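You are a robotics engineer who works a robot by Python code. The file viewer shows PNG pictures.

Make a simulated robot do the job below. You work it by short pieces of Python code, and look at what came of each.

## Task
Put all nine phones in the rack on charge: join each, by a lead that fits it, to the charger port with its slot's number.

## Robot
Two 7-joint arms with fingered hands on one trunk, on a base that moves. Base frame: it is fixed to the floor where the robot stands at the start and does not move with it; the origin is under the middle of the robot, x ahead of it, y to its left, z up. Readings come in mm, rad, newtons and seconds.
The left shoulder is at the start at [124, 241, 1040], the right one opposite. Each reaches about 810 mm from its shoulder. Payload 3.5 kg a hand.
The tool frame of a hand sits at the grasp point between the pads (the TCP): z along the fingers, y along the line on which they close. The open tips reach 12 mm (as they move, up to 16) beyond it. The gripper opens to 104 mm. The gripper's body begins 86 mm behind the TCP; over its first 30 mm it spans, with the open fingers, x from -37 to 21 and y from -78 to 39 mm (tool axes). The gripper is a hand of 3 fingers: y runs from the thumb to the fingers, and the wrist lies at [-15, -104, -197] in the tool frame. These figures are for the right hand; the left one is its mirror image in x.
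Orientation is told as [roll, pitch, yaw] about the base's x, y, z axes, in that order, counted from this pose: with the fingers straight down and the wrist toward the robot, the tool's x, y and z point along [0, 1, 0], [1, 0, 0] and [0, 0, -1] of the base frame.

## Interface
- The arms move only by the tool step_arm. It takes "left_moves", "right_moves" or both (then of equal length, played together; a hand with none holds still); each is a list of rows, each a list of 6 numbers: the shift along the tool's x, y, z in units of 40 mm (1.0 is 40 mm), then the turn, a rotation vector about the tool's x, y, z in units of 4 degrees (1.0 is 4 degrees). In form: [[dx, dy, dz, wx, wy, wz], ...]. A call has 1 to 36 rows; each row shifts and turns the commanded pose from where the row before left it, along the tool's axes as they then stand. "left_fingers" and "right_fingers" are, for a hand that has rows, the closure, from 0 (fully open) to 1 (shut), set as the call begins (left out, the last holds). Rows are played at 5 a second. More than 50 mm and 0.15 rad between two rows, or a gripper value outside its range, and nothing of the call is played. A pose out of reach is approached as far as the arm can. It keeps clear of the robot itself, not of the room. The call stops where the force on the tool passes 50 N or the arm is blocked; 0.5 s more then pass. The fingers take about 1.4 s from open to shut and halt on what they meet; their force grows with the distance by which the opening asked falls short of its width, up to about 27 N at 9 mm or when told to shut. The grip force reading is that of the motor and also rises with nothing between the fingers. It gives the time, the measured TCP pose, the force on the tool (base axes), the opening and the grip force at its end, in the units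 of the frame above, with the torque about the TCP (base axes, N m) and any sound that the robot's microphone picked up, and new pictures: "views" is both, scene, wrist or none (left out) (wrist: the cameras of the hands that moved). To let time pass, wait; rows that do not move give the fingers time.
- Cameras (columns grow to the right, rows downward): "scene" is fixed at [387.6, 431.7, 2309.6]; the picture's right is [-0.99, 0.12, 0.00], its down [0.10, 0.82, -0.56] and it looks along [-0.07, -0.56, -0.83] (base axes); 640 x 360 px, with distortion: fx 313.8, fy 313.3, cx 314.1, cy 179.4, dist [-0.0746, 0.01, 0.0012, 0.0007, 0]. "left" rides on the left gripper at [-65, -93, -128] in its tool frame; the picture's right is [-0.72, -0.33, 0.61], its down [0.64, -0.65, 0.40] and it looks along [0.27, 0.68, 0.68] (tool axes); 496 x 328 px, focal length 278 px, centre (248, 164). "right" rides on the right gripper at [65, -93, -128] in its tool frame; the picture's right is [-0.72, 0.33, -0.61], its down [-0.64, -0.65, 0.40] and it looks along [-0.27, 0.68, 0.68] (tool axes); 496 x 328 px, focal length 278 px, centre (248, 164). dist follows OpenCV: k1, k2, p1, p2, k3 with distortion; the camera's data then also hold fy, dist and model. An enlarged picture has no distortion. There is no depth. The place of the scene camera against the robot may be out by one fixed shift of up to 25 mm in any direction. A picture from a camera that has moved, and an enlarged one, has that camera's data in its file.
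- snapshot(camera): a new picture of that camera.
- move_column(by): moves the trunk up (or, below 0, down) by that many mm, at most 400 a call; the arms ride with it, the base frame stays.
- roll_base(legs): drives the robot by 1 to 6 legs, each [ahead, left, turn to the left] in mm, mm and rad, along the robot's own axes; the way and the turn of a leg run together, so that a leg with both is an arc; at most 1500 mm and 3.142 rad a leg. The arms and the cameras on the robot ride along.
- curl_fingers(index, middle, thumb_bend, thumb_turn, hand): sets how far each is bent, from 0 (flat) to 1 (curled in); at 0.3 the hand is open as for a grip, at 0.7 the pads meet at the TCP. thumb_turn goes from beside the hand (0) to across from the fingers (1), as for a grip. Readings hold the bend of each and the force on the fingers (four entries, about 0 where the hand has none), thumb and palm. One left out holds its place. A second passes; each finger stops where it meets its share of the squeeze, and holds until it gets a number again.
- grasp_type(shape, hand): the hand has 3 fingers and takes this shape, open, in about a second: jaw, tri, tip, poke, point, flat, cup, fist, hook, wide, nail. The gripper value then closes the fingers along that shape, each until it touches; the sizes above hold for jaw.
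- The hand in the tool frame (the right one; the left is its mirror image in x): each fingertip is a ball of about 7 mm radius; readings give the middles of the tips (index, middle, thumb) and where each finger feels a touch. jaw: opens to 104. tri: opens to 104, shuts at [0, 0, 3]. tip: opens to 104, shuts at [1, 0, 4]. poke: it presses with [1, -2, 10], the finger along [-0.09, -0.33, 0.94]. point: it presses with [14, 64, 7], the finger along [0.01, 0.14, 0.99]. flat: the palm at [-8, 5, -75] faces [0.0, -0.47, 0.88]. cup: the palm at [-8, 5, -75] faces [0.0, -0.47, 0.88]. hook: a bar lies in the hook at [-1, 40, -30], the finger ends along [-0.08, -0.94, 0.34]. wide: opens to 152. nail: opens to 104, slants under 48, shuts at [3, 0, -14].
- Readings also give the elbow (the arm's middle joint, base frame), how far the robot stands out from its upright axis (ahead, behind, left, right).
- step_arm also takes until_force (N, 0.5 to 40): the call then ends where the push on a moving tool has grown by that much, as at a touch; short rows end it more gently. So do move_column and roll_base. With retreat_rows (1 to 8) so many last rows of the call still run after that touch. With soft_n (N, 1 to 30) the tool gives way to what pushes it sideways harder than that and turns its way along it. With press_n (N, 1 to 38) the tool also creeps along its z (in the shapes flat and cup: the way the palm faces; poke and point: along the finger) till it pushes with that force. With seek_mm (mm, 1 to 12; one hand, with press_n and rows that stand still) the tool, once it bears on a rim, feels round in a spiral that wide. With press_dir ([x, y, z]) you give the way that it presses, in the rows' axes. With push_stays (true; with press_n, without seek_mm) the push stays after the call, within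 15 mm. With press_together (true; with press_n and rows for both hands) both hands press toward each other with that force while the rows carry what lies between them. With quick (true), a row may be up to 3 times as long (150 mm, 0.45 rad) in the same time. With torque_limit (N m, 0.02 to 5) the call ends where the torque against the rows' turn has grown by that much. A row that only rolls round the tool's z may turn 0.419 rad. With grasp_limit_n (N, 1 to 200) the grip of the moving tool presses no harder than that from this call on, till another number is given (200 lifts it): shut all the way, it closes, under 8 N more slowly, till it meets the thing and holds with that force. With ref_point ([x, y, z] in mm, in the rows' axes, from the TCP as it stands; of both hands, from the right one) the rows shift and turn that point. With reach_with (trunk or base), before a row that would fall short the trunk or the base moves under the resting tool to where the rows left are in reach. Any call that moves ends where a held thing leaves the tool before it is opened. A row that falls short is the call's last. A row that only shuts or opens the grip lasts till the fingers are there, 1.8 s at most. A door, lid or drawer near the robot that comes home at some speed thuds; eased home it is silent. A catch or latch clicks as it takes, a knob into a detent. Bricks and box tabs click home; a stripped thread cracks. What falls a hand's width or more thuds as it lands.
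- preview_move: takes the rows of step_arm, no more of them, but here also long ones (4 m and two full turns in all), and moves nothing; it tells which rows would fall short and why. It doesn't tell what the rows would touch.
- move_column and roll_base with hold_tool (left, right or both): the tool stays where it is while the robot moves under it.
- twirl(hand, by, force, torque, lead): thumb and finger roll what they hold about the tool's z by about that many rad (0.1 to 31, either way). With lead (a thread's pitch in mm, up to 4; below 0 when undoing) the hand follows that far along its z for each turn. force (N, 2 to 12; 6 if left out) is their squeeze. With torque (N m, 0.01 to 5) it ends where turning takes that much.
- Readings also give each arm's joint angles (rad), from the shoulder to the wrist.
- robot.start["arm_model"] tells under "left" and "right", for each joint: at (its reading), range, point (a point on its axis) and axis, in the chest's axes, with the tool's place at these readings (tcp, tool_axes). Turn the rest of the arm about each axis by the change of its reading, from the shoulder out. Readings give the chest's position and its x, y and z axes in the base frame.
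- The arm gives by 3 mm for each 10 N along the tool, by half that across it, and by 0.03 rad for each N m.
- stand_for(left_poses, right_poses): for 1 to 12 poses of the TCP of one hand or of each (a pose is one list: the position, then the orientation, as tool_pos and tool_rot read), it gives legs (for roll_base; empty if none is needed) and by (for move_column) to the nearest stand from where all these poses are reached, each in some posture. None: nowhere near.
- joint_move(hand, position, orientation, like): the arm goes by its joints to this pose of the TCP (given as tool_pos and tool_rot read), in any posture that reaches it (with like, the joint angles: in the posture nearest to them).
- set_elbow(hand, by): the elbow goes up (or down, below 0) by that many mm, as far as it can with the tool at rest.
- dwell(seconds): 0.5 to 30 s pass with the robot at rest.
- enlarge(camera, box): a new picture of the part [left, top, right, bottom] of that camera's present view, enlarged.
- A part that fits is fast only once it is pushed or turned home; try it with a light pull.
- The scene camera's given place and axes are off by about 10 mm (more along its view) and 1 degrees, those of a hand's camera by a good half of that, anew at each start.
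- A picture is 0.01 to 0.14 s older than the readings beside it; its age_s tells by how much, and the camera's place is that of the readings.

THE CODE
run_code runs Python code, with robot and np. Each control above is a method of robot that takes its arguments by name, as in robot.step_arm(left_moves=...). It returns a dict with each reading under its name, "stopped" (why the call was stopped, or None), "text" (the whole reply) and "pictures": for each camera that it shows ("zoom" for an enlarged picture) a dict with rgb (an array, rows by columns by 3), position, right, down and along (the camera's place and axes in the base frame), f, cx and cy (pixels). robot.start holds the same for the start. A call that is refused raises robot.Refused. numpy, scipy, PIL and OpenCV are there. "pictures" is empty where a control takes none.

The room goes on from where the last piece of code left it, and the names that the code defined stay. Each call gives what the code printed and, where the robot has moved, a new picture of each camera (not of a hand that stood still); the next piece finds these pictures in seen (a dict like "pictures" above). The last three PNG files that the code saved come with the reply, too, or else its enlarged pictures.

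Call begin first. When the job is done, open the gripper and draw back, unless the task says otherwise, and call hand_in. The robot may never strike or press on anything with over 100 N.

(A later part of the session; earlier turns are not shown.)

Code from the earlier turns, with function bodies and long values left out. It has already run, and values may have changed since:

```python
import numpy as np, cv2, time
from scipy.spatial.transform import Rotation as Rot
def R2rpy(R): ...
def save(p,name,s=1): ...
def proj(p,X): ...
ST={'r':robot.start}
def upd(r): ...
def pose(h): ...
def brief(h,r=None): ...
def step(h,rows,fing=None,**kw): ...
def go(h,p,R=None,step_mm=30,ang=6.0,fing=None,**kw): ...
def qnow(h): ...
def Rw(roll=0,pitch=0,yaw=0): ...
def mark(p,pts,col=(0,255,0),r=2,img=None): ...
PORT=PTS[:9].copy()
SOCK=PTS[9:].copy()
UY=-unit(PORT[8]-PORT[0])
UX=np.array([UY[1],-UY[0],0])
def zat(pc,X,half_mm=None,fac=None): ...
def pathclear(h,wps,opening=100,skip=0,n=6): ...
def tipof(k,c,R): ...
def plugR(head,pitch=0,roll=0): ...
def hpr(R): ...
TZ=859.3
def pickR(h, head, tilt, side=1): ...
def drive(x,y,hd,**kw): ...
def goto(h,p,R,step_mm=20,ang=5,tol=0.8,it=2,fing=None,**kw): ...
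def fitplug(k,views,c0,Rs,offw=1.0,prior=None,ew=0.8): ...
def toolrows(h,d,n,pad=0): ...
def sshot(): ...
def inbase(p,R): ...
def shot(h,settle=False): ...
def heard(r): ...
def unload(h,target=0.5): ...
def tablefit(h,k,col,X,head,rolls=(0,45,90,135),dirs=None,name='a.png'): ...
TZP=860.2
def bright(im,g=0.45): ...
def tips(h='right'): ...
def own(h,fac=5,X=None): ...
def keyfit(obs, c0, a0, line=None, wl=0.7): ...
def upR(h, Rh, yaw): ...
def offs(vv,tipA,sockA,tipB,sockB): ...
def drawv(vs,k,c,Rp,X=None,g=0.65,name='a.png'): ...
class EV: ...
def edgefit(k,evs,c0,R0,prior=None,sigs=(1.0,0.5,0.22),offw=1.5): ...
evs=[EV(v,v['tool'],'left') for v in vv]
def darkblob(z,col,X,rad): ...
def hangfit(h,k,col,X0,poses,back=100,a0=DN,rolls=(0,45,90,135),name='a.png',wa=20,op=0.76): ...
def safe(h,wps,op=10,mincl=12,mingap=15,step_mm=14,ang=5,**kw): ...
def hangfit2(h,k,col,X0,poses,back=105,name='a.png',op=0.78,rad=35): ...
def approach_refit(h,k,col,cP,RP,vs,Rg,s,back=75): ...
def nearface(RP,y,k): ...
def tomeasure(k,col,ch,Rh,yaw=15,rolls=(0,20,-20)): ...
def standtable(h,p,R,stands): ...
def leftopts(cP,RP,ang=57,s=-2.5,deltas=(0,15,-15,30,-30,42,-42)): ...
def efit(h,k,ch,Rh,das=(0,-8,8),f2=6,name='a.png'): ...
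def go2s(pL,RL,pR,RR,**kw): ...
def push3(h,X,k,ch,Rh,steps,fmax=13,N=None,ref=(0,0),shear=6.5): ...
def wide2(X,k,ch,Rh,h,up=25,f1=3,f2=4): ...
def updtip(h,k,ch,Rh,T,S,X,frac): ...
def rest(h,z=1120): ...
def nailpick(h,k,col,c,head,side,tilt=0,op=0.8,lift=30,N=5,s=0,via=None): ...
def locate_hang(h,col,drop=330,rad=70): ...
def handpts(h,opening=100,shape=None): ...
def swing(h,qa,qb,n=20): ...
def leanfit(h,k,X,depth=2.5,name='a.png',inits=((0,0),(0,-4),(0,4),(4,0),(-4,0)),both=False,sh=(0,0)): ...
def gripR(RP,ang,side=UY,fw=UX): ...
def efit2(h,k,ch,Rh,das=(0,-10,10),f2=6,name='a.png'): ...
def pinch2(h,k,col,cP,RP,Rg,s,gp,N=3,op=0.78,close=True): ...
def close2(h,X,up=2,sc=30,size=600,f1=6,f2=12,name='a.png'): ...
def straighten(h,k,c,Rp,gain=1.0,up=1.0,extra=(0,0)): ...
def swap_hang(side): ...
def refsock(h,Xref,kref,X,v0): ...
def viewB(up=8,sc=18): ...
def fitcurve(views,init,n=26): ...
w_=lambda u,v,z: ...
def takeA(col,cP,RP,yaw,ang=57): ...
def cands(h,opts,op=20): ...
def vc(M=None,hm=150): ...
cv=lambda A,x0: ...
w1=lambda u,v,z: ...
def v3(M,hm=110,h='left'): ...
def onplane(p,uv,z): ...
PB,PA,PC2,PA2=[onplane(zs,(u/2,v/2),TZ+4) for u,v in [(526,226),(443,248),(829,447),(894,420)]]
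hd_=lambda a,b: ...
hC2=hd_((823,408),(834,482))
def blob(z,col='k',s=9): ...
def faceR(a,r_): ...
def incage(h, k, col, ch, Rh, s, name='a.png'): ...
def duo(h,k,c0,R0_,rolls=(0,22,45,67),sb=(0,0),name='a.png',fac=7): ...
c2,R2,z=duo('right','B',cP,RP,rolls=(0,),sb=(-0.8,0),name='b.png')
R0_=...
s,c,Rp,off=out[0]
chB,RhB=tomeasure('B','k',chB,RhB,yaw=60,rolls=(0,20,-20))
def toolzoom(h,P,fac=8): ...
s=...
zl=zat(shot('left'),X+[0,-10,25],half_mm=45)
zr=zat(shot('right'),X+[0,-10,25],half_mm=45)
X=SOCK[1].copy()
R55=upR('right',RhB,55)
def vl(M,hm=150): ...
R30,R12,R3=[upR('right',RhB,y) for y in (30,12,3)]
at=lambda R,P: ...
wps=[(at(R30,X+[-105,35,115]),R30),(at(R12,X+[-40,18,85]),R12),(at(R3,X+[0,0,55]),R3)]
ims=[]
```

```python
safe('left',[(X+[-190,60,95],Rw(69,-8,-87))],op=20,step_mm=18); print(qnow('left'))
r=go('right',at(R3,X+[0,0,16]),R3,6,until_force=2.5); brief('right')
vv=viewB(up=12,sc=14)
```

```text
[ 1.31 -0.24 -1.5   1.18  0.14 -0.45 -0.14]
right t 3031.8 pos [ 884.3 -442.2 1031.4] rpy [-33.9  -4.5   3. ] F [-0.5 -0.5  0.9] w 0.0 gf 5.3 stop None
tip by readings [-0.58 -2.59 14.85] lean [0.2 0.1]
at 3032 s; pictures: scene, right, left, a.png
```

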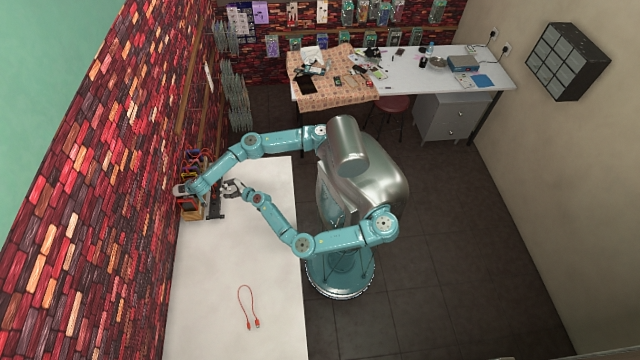

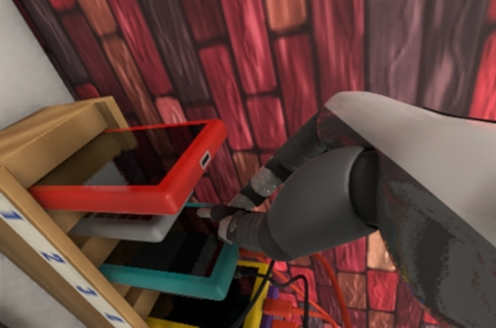

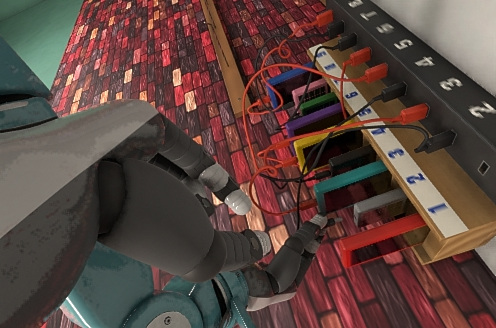

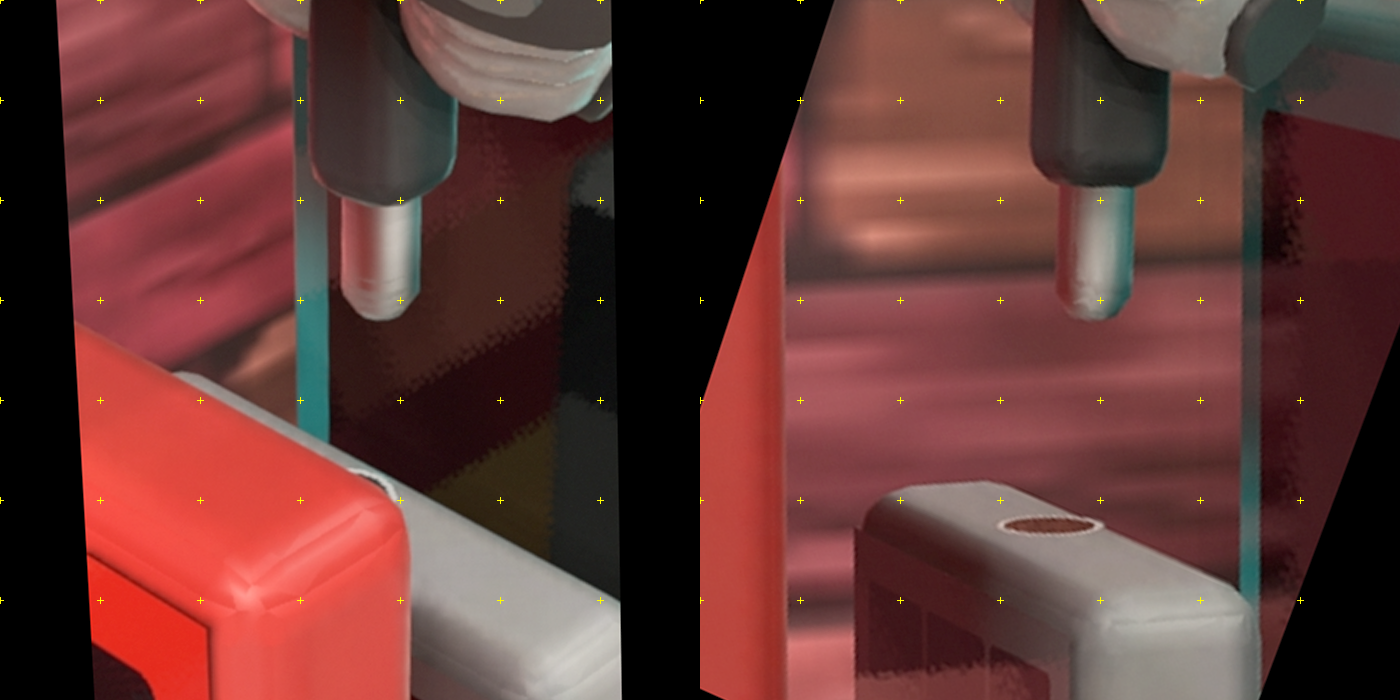

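```python
uv,imr=refsock('right',SOCK[0],'C',X,vv[0]); print('socket by reference',uv,'map',proj(vv[0],X),proj(vv[1],X))
e,T,S=offs(vv,(380,312),(347,498),(395,317),(351,525))
t,R=pose('right')
c,a=keyfit([(vv[0],(380,312),20.25),(vv[0],(383,183),11.25),(vv[1],(395,317),20.25),(vv[1],(398,181),11.25)],t+R@chB,R@RhB[:,0]); print('lean',np.degrees([-a@UX,-a@UY]),R.T@(c-t),R.T@a)
evs=[EV(v,v['tool'],'right') for v in vv]; R0_=Rot.align_vectors([a],[R@RhB[:,0]])[0].as_matrix()@R@RhB
s,c2,R2,off=edgefit('B',evs,c,R0_,lambda c_,R_: 0.4*np.sum((c_-c)**2)+100*np.sum((R_-R0_)**2),sigs=(0.4,0.22)); print(round(s,1),'lean',np.degrees([-R2[:,0]@UX,-R2[:,0]@UY]),R.T@(c2-t),R.T@R2[:,0],off.ravel()); drawv(vv,'B',c2,R2,X)
```

```text
ref off [ 0.05  0.53 -0.47] score 0.9
socket by reference [344.55 495.74] map [350.   487.85] [350.   515.45]
tip to socket (u,v,z) [  0.28   3.21 -14.89] socket vs map [ 0.14  0.01 -0.83] res [0.3 0.3] [0.2 0.2]
key res [ 0.7 -1.  -0.1  0.5 -0.7 -0.7  0.1  1.1]
lean [ 8.17 -7.07] [3.27 2.82 8.55] [ 0.65 -0.21  0.73]
Traceback (most recent call last):
  File "code489", line 5, in <module>
    evs=[EV(v,v['tool'],'right') for v in vv]; R0_=Rot.align_vectors([a],[R@RhB[:,0]])[0].as_matrix()@R@RhB
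              ~^^^^^^^^
KeyError: 'tool'
at 3032 s; pictures: 4285_zoom.png
```

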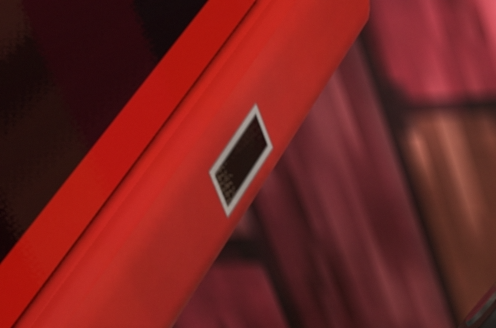

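```python
r=step('right',toolrows('right',e+[0,0,3.5],4,2)); brief('right')
vv=viewB(up=6,sc=18); uv,imr=refsock('right',SOCK[0],'C',X,vv[0]); print('socket by reference',uv,'map',proj(vv[0],X),proj(vv[1],X))
```

```text
right t 3033.3 pos [ 884.7 -439.5 1020.6] rpy [-33.9  -4.5   3. ] F [-0.2 -0.4  0.2] w 0.0 gf 4.9 stop None
tip by readings [-0.19  0.5   4.07] lean [0.1 0.1]
ref off [ 0.33  0.79 -0.41] score 0.92
socket by reference [336.22 451.12] map [350.   441.72] [350.   456.32]
at 3034 s; pictures: scene, right, a.png
```

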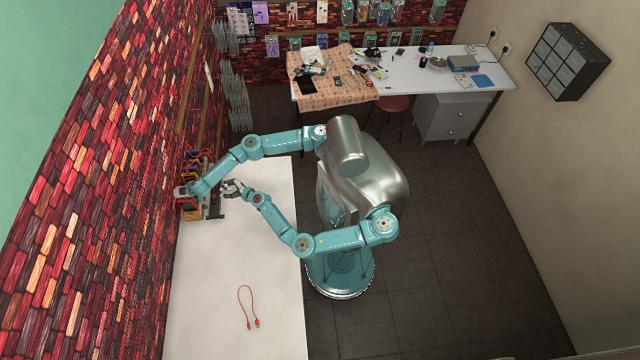

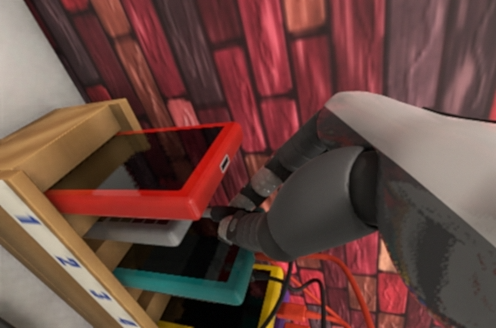

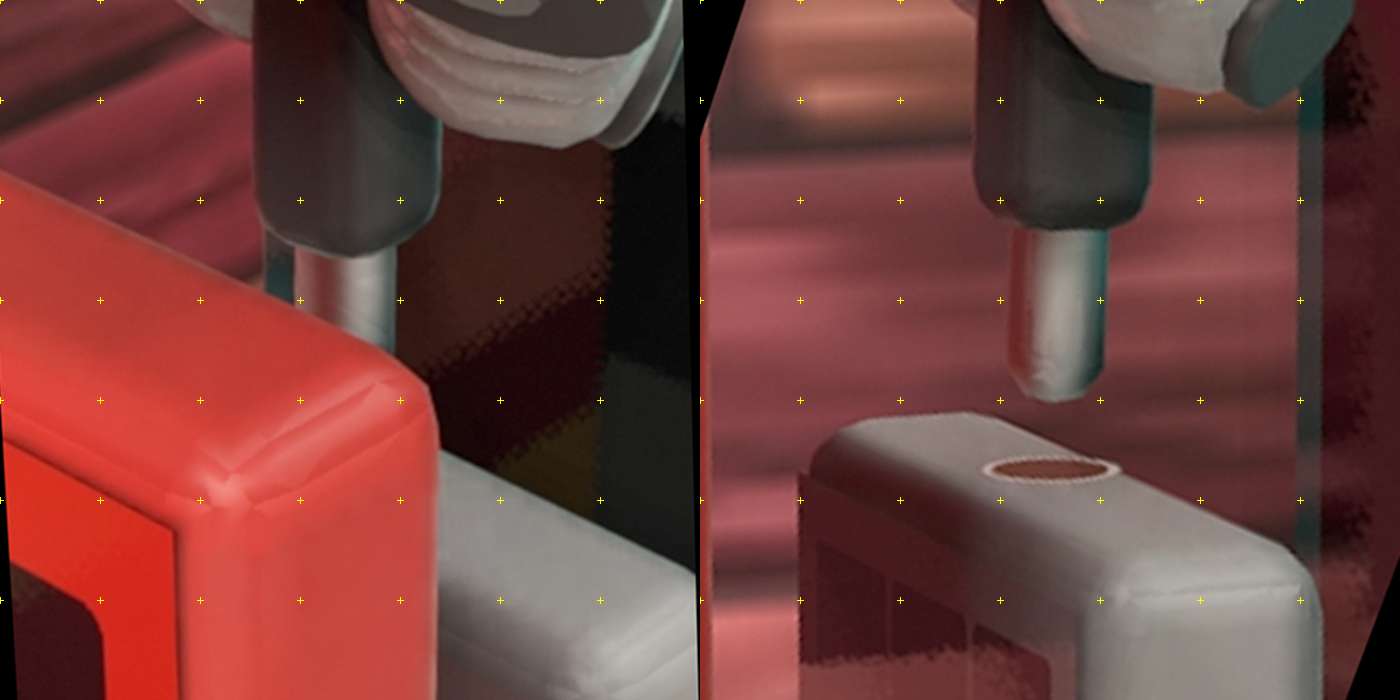

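```python
r=step('right',toolrows('right',UY*0.25+[0,0,-3.7],2)+toolrows('right',np.array([0,0,-3.2]),3,2)); brief('right'); print(tips('right'),heard(r))
vv=viewB(up=10,sc=15)
```

```text
right t 3035.0 pos [ 885.3 -440.  1015.1] rpy [-33.9  -4.5   3. ] F [ 0.5 -0.3  1.5] w 0.0 gf 5.2 stop None
([[1.1, 7.7, 5.0], [-9.0, -1.9, -56.2], [-1.0, -7.6, 3.5]], 0.0, [6.6, 0.1, 0.1, 0.0, 6.3, 0.0], [[0.6, 6.2, 4.4], None, [-0.6, -2.1, 4.5]]) []
tip by readings [ 0.21  0.38 -1.56] lean [0.1 0.1]
at 3035 s; pictures: scene, right, a.png
```

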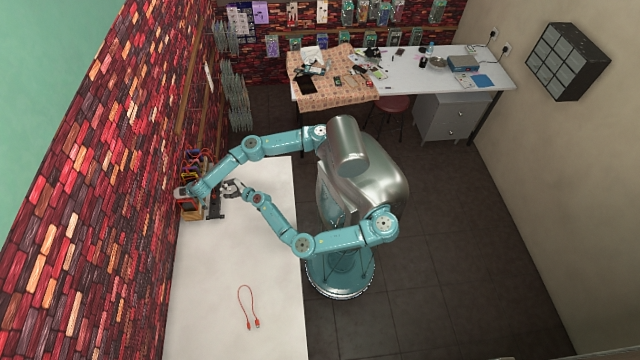

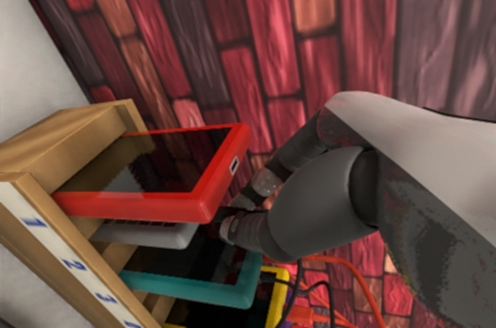

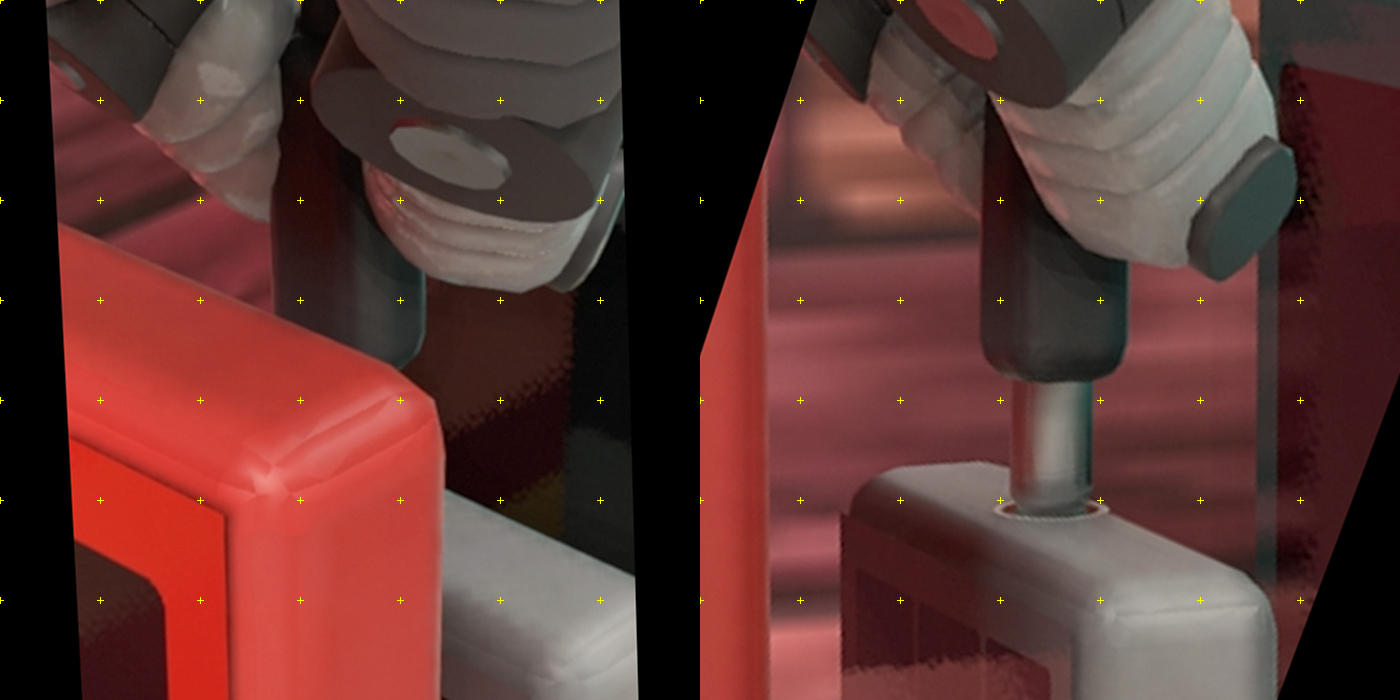

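```python
s=push3('right',X,'B',chB,RhB,[1.5,1.5,1.5],fmax=4.8,N=6.5,ref=(0.2,0.4))
vv=viewB(up=10,sc=15)
```

```text
tip [ 0.4  1.2 -3. ] F [-0.3  0.   2.8] ff 7.1 0.0 6.9 [1.3 8.8 4.6] [-1.  -7.2  3.7] None []
tip [-0.5 -0.7 -3.6] F [ 0.6 -0.9  3.7] ff 7.4 0.0 6.9 [1.3 8.8 4.6] [-1.  -7.2  3.7] None []
tip [-0.5 -0.3 -4.1] F [1.  0.1 4.9] ff 7.7 0.0 7.4 [1.3 8.8 4.6] [-0.5 -7.   2.8] None []
tip by readings [-0.25  0.42 -4.13] lean [0.  0.1]
at 3038 s; pictures: scene, a.png
```

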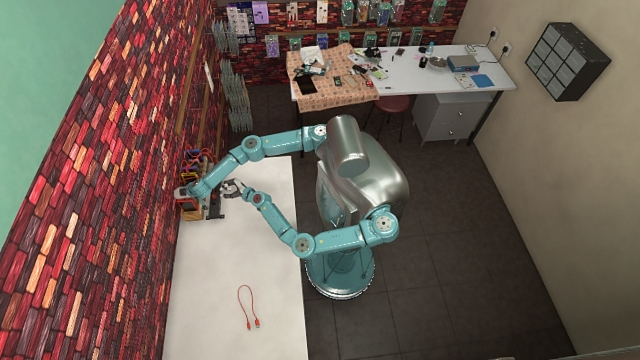

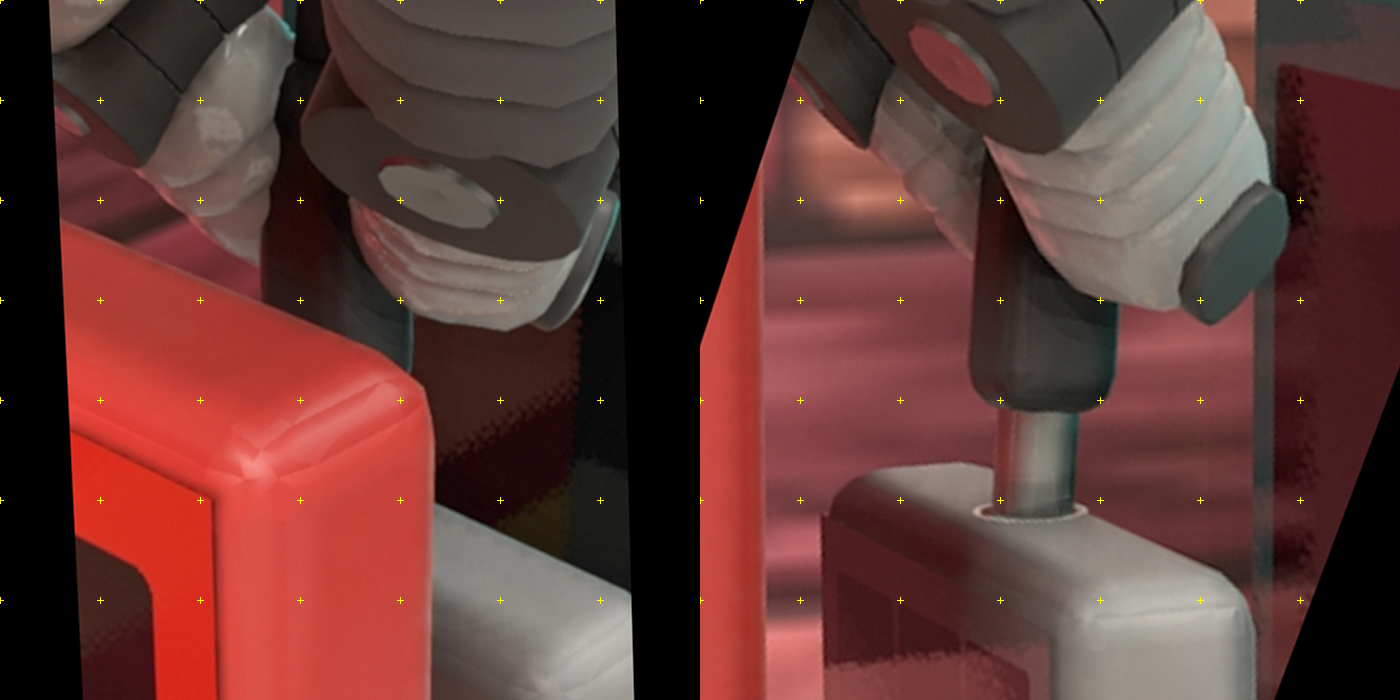

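```python
s=push3('right',X,'B',chB,RhB,[1.5,1.5,1.5],fmax=7.5,N=8,ref=(0.0,1.6))
vv=viewB(up=10,sc=15)
```

```text
tip [ 0.9  1.3 -5.4] F [ 0.2 -1.4  6.7] ff 9.5 0.1 9.9 [1.  8.3 4.9] [-0.8 -7.6  2.9] None []
tip [-0.1  2.9 -6.3] F [ 0.4 -1.5  7.5] ff 9.5 0.0 9.4 [1.8 9.1 4.7] [-0.8 -7.6  2.9] None []
tip [ 0.   2.4 -6.9] F [-0.6 -0.4  8.3] ff 9.5 0.0 9.6 [1.8 9.1 4.7] [-0.8 -7.6  2.9] None []
tip by readings [ 0.37  1.96 -6.61] lean [-0.1  0.1]
at 3040 s; pictures: scene, a.png
```

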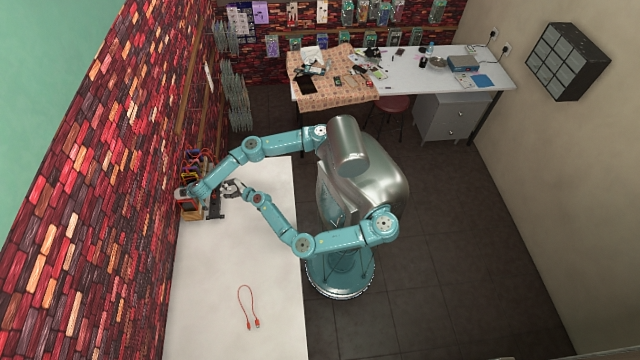

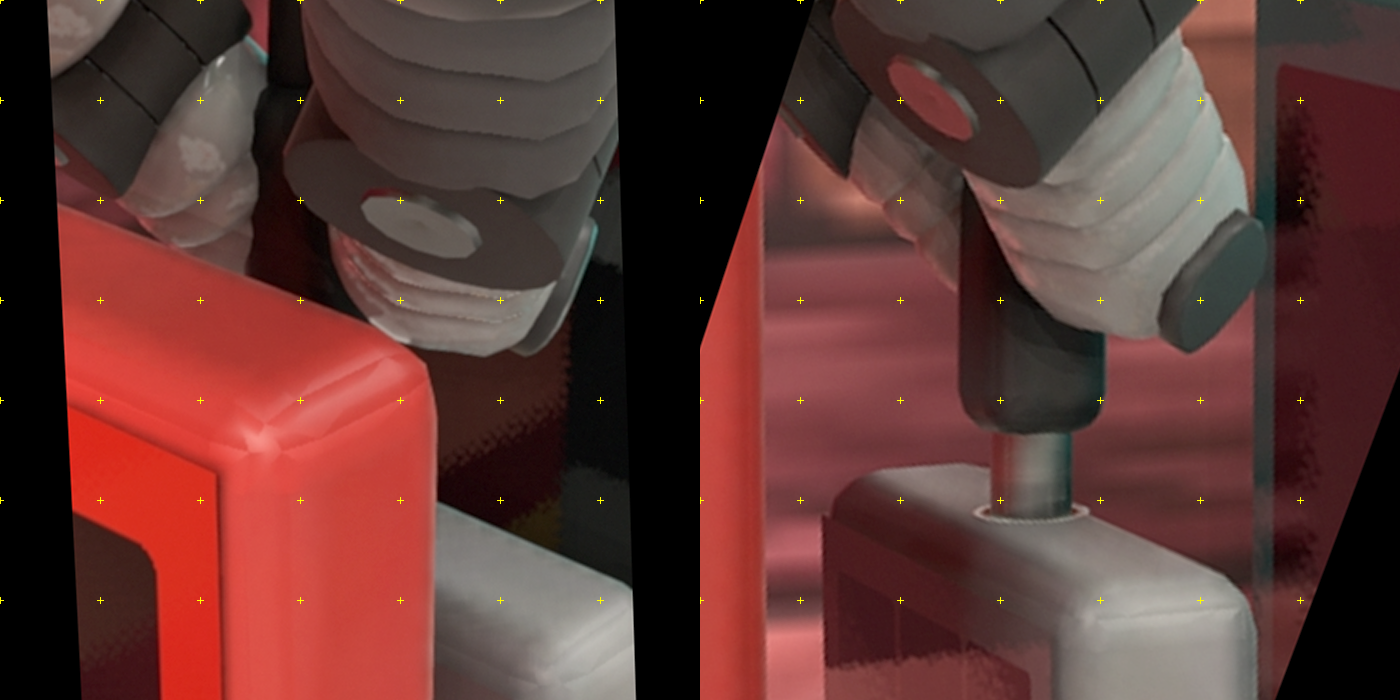

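```python
s=push3('right',X,'B',chB,RhB,[1.5,1.5,1.5,1.5,1.2],fmax=12.5,N=9,ref=(0.0,1.9)); print(s)
vv=viewB(up=10,sc=15)
```

```text
tip [ 0.2  1.1 -7.2] F [ 0.4 -0.4 10.4] ff 10.0 0.0 10.5 [1.8 9.1 4.7] [-0.6 -7.   1.3] None []
tip [ 0.1  1.4 -7.3] F [ 0.2 -1.6 11.4] ff 10.0 0.0 10.6 [1.8 9.1 4.7] [-0.6 -7.   1.3] None []
tip [-0.4  2.2 -8.2] F [ 0.1  0.1 12.7] ff 10.2 0.1 11.0 [1.8 9.1 4.7] [-1.  -5.6  2.3] None []
False
tip by readings [ 0.21  2.63 -7.55] lean [-0.2  0.2]
at 3042 s; pictures: scene, a.png
```

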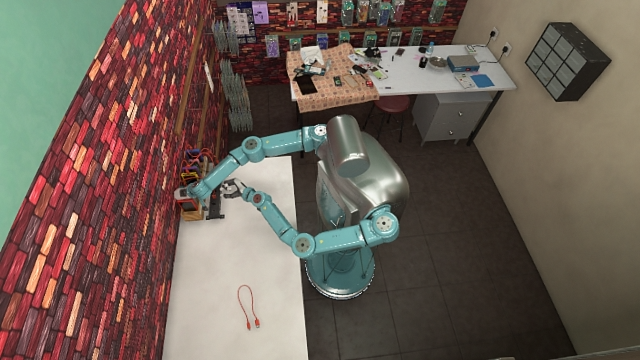

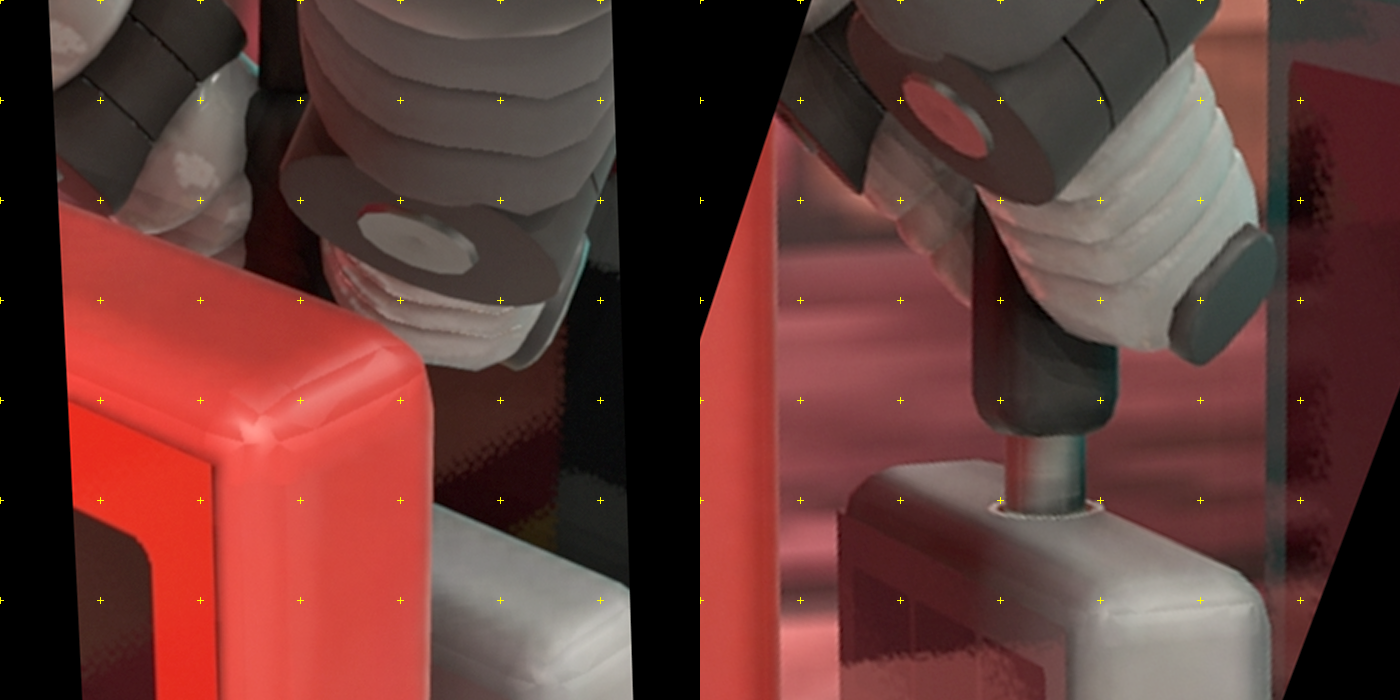

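```python
print(ST['r']['right_finger forces'],tips('right')[3],ST['r'].get('right_wrist_torque'))
s=push3('right',X,'B',chB,RhB,[1.2,1.2,1.2],fmax=15,N=10,ref=(0.0,2.0)); print(s)
vv=viewB(up=10,sc=15)
```

```text
[10.2, 0.1, 0.0, 0.0, 11.0, 0.1] [[0.9, 7.0, 4.5], None, [-0.7, -1.2, 3.1]] None
tip [ -0.3   4.3 -11.4] F [ 0.5 -1.1  9.7] ff 11.0 0.1 11.2 [1.8 9.1 4.7] [ 0.9 -6.1  3.1] None ['heard: snap']
True
tip by readings [ -0.15   3.23 -10.99] lean [-0.2  0.1]
at 3042 s; pictures: scene, right, a.png
```

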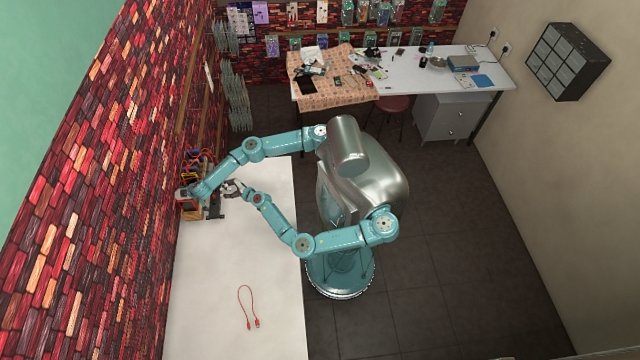

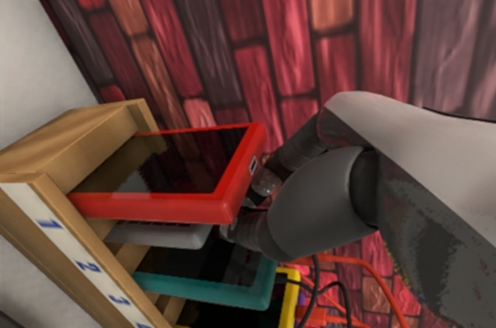

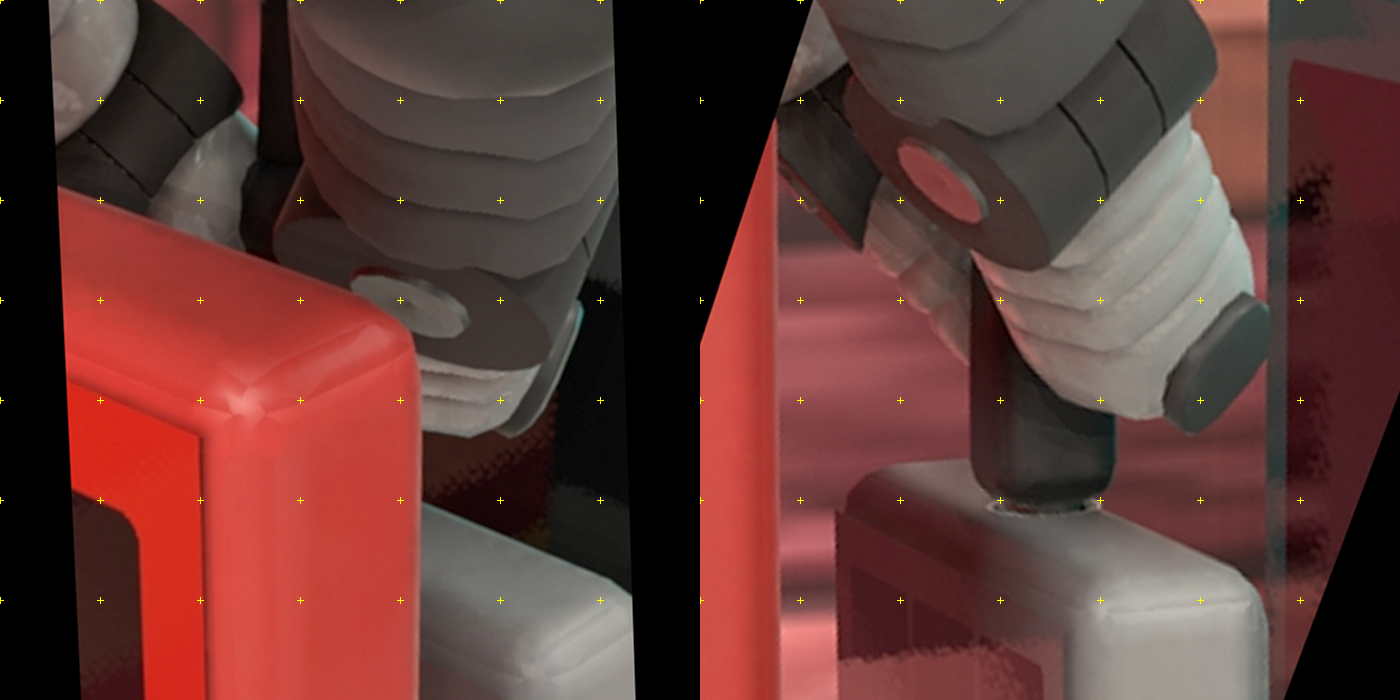

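```python
unload('right'); r=step('right',[[0.0]*6]*4,0.84); t,R=pose('right')
r=go('right',t+[0,4,35],None,5,until_force=2.5); brief('right')
if not r['stopped']:
    t,R=pose('right'); r=go('right',t-R[:,2]*55,None,7,until_force=2.5); brief('right')
save(vl(X+[-40,0,40],120),'a.png',1.2)
```

```text
unload [1.0, -0.5, 3.1]
unload [-0.4, -0.4, -2.0]
right t 3048.2 pos [ 884.5 -434.1 1041.9] rpy [-33.7  -4.4   3.1] F [-0.7  0.   0.1] w 17.4 gf 0.1 stop None
right t 3050.8 pos [ 880.6 -403.8 1088.2] rpy [-33.7  -4.4   3.1] F [ 0.7 -0.4 -0.3] w 17.4 gf 0.1 stop None
at 3051 s; pictures: scene, right, a.png
```

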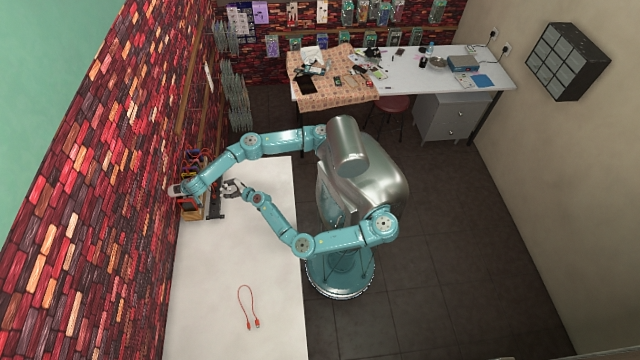

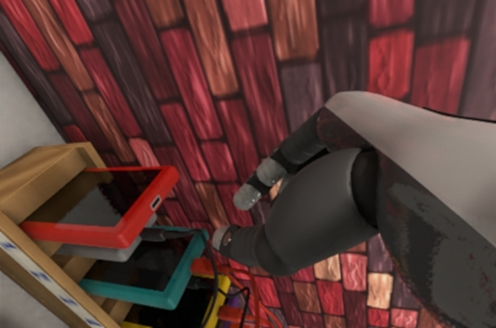

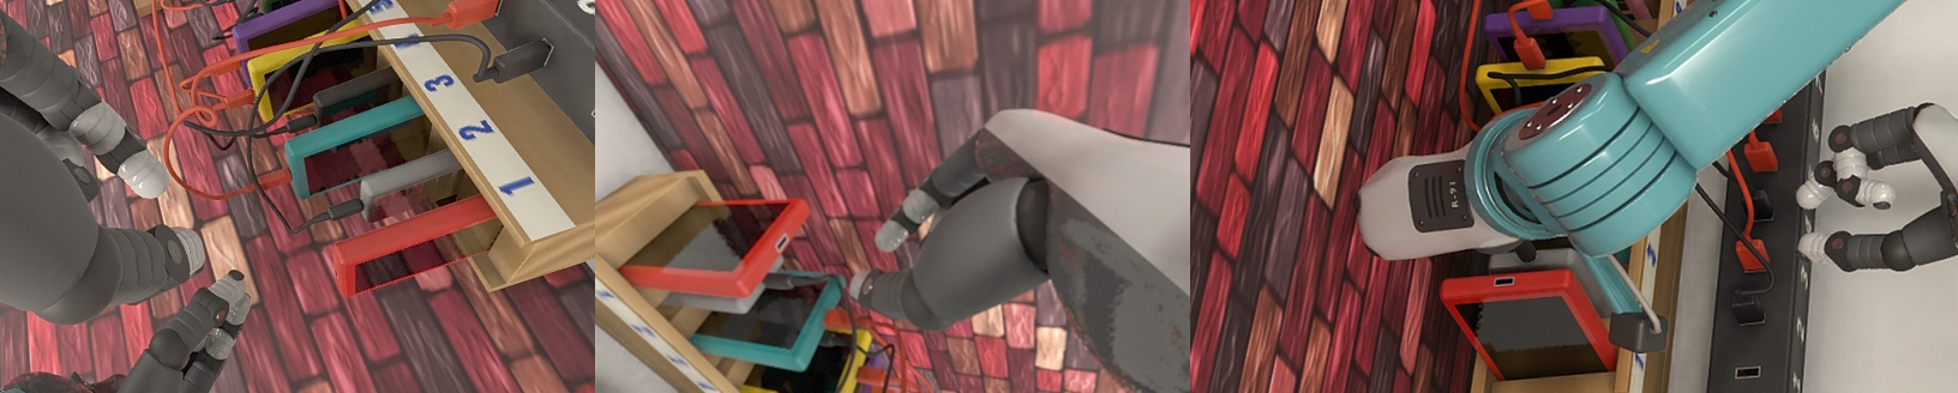

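```python
safe('left',[(X+[-290,220,120],Rw(55,-5,-75))],op=20,step_mm=22); rest('left',1180)
t,R=pose('right'); safe('right',[(t+[-30,0,50],R),(np.array([730,-400,1170.]),Rw(-30,0,40))],op=20,step_mm=18); rest('right',1180)
r=upd(robot.move_column(by=-60)); COL=280; brief('right'); brief('left'); print(qnow('right'),qnow('left'))
stands=[(by,hd,280) for by,hd in [(-60,0),(0,0),(60,0),(-60,0.3),(0,0.3),(60,0.3),(-60,0.5),(0,0.5)]]; print(stands)
for side in (1,-1):
    for tilt in (0,15):
        Rg=pickR('right',hC2,tilt,side); print(side,tilt,np.degrees(R2rpy(Rg)).round(),standtable('right',PC2+[0,0,16],Rg,stands))
```

```text
right t 3062.7 pos [ 618.1 -332.8 1120.4] rpy [-20.3  -0.2  80.2] F [-0.8 -0.4  0.4] w 17.4 gf 0.1 stop None
left t 3062.7 pos [ 466.3   62.4 1124.8] rpy [ 40.1   0.3 -49.6] F [ 0.1  0.1 -0.4] w 16.5 gf 0.0 stop None
[ 1.43  1.02 -0.82  2.15  1.42 -1.43 -0.12] [ 1.36  1.05 -0.8   2.38  1.18 -1.34 -0.22]
[(-60, 0, 280), (0, 0, 280), (60, 0, 280), (-60, 0.3, 280), (0, 0.3, 280), (60, 0.3, 280), (-60, 0.5, 280), (0, 0.5, 280)]
1 0 [0. 0. 8.] [None, (0.17, 1.3), (0.38, 1.34), (0.39, 1.42), (0.42, 1.48), (0.38, 1.51), (0.44, 1.53), (0.41, 1.56)]
1 15 [15.  0.  8.] [(0.12, 1.06), (0.34, 1.12), (0.47, -1.35), (0.48, -1.44), (0.52, -1.48), (0.52, -1.49), (0.46, -1.55), (0.45, -1.56)]
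-1 0 [   0.    0. -172.] [None, None, None, None, None, None, None, (0.11, 1.9)]
-1 15 [ -15.    0. -172.] [None, None, None, None, None, (0.22, 1.79), None, (0.32, 1.69)]
at 3063 s; pictures: scene, right, left
```

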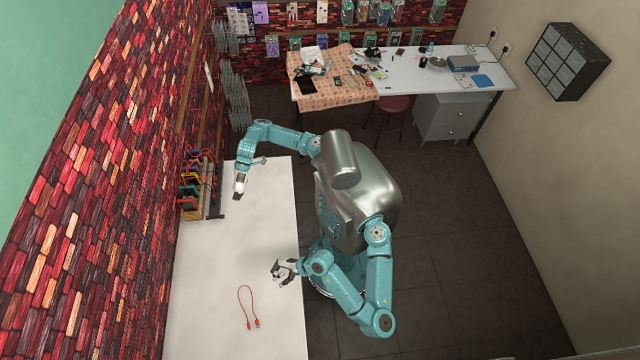

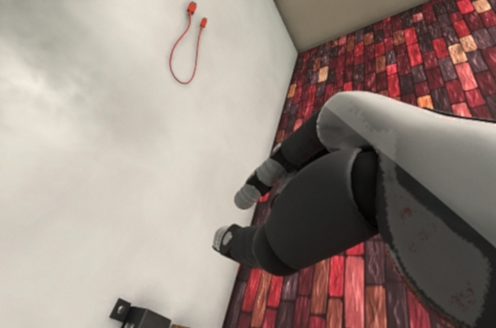

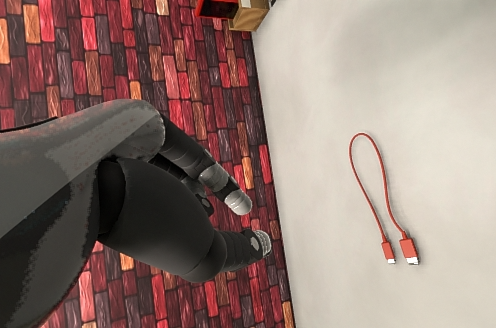

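```python
drive(100,0,0.3)
safe('left',[inbase([440,290,1140],Rw(30,0,-55))],op=20,step_mm=22)
cC,RC,vs=tablefit('right','C','r',PC2,hC2,rolls=(0,45,90,135)); print(qnow('right'))
pc=shot('right'); zz=zat(pc,(PC2+PA2)/2,fac=4); save(zz['rgb'],'b.png',1.5)
```

```text
base [93.7, 9.0, 0.309] None
-754 [619.13 157.11 867.8 ] [ 99.15  -0.07 128.62] [-0.01 -0.14 -0.02  0.1 ]
-754 [619.03 157.09 867.96] [ 99.11   0.01 128.44] [ 0.04 -0.08 -0.08  0.06]
-753 [619.2  157.14 867.8 ] [ 99.03  -0.   -12.09] [-0.09 -0.05 -0.1   0.1 ]
[ 1.58 -0.   -1.62  1.73  0.49 -1.87  0.32]
at 3071 s; pictures: scene, right, left, a.png, b.png
```

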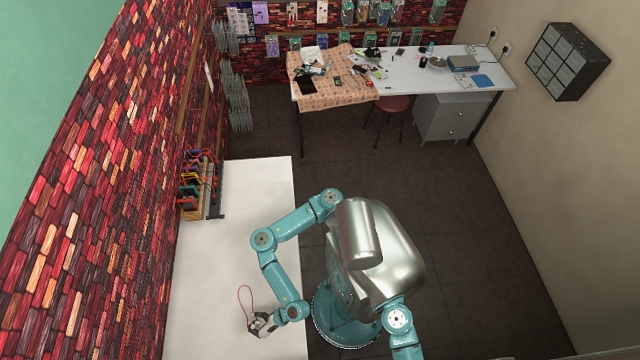

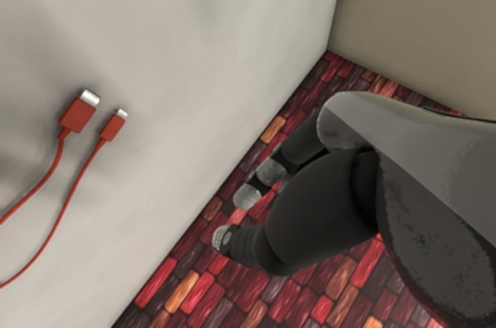

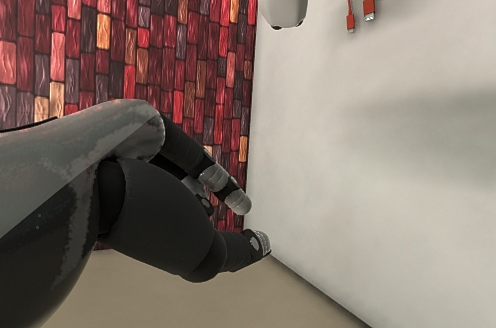

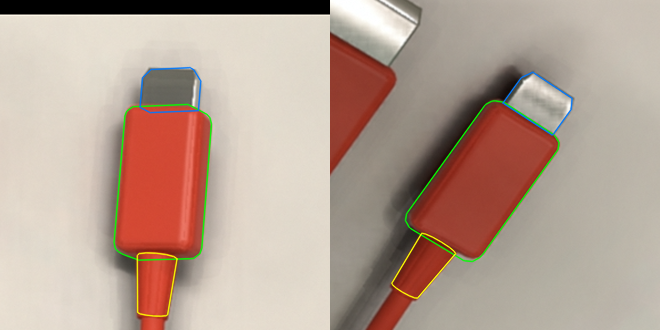

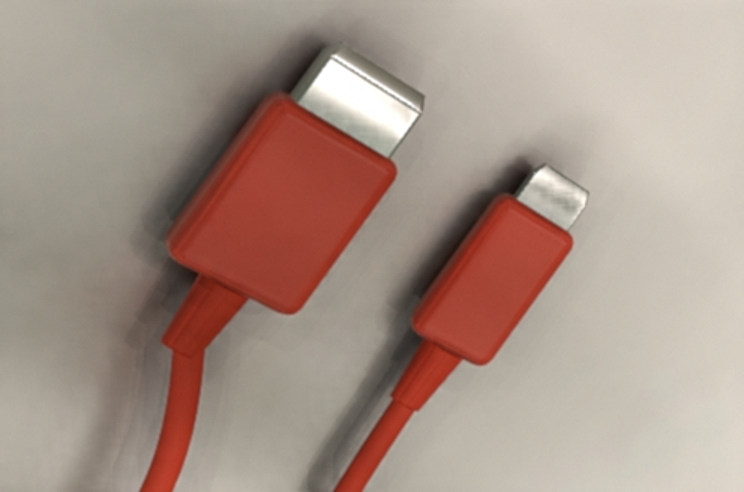

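```python
print(TZ,TZP)
res=fitplug('C',vs,np.array([619.1,157.1,TZP+3.6]),[plugR(99,0,0)],prior=lambda c,R: 2*(c[2]-TZP-3.6)**2+300*(1-R[2,2]**2)); s,cC,RC,off=res[0]; print(s,cC,hpr(RC),off.ravel())
cA=onplane(zz,(283/1.5,205/1.5),cC[2]+3.5); cC_=onplane(zz,(492/1.5,280/1.5),cC[2]+3); print(cA,cC_,cA-cC_)
d=np.array([np.cos(np.radians(99)),np.sin(np.radians(99)),0]); w=np.array([d[1],-d[0],0]); print('A rel C along',(cA-cC_)@d,'across',(cA-cC_)@w)
Rg=pickR('right',99,15,1); print(pathclear('right',[(cC+[0,0,120],Rg),(cC+[0,0,20],Rg)],40), qnow('right'))
Rg=pickR('right',99,8,1); print(pathclear('right',[(cC+[0,0,120],Rg),(cC+[0,0,20],Rg)],40))
```

```text
859.3 860.2
-733.909865795653 [620.37 157.52 865.55] [98.98 -0.23 -5.75] [-0.62 -0.57  0.61  0.94]
[582.67 148.79 869.05] [618.17 157.27 868.55] [-35.5   -8.48   0.5 ]
A rel C along -2.8190132664726715 across -36.39296087176613
(np.float64(0.05742226424616136), np.float64(14.34811014329307), array([ 1.15,  0.36, -1.29,  1.71,  0.46, -1.36,  1.51])) [ 1.58 -0.   -1.62  1.73  0.49 -1.87  0.32]
(np.float64(0.05893781385850293), np.float64(14.275083415935569), array([ 1.25,  0.3 , -1.39,  1.66,  0.51, -1.44,  1.52]))
at 3071 s; pictures: none, as the robot has not moved
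```

```python
cC=np.array([619.1,157.1,866.5]); Rg=pickR('right',99,12,1); th=np.array([0,-28.6,2.7])
P=np.r_[(cC-w*16.4-d*3)[:2],TZP+7.5]; pt=P-Rg@th
safe('right',[(pt+[0,0,90],Rg),(pt+[0,0,30],Rg)],op=42,step_mm=16,fing=0.6); r=goto('right',pt+[0,0,16],Rg,6,it=2,tol=0.7); print(tips('right')[0])
t,R=pose('right'); f=np.array(ST['r']['right_fingertips']); z=own('right',3.5,th+[0,8,12]); save(mark(z,[t+R@f[2],np.r_[(t+R@f[2])[:2],TZP+6],cC,cC-w*36.4-d*2.8],r=4),'a.png',2)
```

```text
[[1.2, 28.8, 4.0], [-8.4, -3.6, -47.7], [-0.4, -28.8, 3.1]]
at 3078 s; pictures: scene, right, a.png
```

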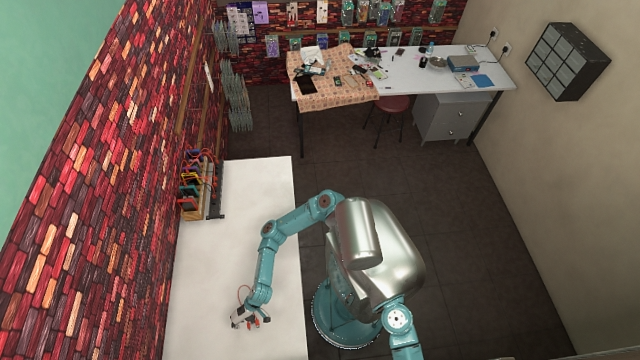

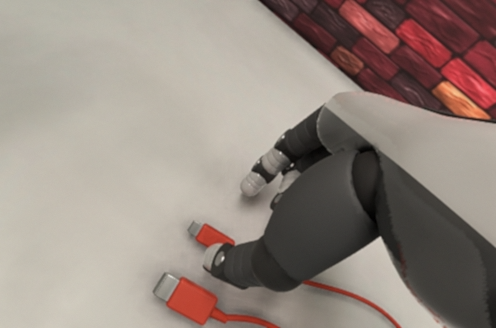

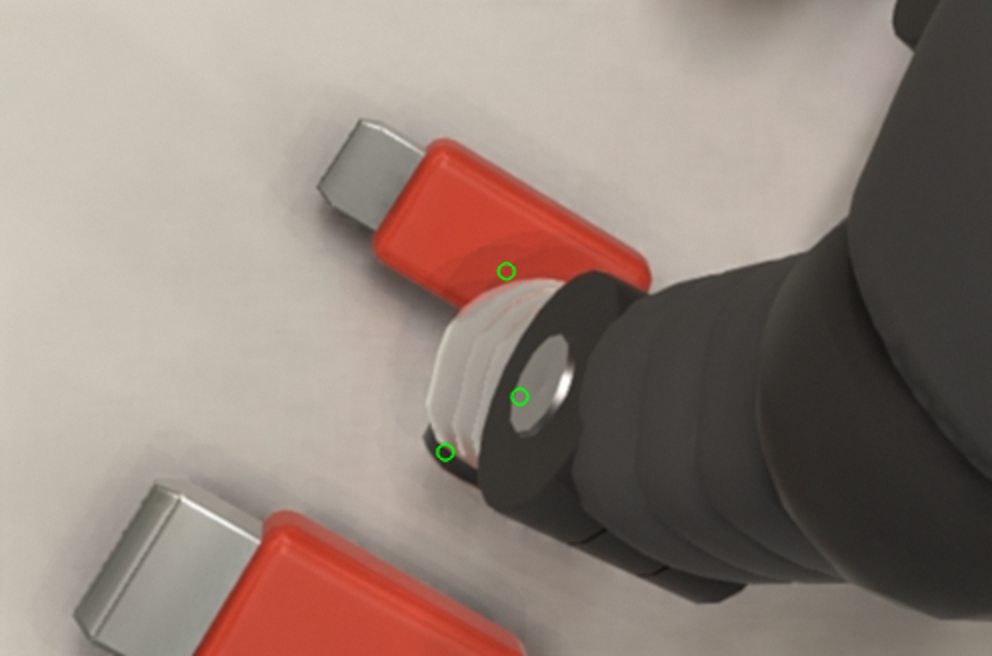

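```python
r=go('right',pt+[0,0,-1],Rg,2.5,until_force=2); t,R=pose('right'); print(t-pt,r['right_wrist_force'],r['right_finger forces']); i1=own('right',2.5,th+[0,8,0])['rgb']
r=step('right',toolrows('right',np.array([0,0,1.8]),1,1))
t,R=pose('right'); r=go('right',t-w*18,Rg,3,until_force=3); print(pose('right')[0]-pt,r['right_wrist_force'],r['right_finger forces']); i2=own('right',2.5,th+[0,8,0])['rgb']
t,R=pose('right'); r=go('right',t+w*4+[0,0,4],Rg,4); r=go('right',t+w*6+[0,0,70],Rg,12)
save(np.hstack([i1,i2]),'a.png',1.4); zs=zat(sshot(),cC,half_mm=70)
```

```text
STOPPED stopped in row 7 (right hand): the force on the tool changed by as much as was asked; the commanded pose now lies on the row's line, as far along as the tool got
[-1.01  1.81  1.76] [-1.2, 1.4, 0.2] [0.1, 0.1, 0.0, 0.0, 0.5, 0.0]
[-18.21  -2.69   3.56] [0.6, 0.3, 0.4] [0.0, 0.1, 0.1, 0.0, 0.0, 0.0]
at 3084 s; pictures: scene, right, a.png
```

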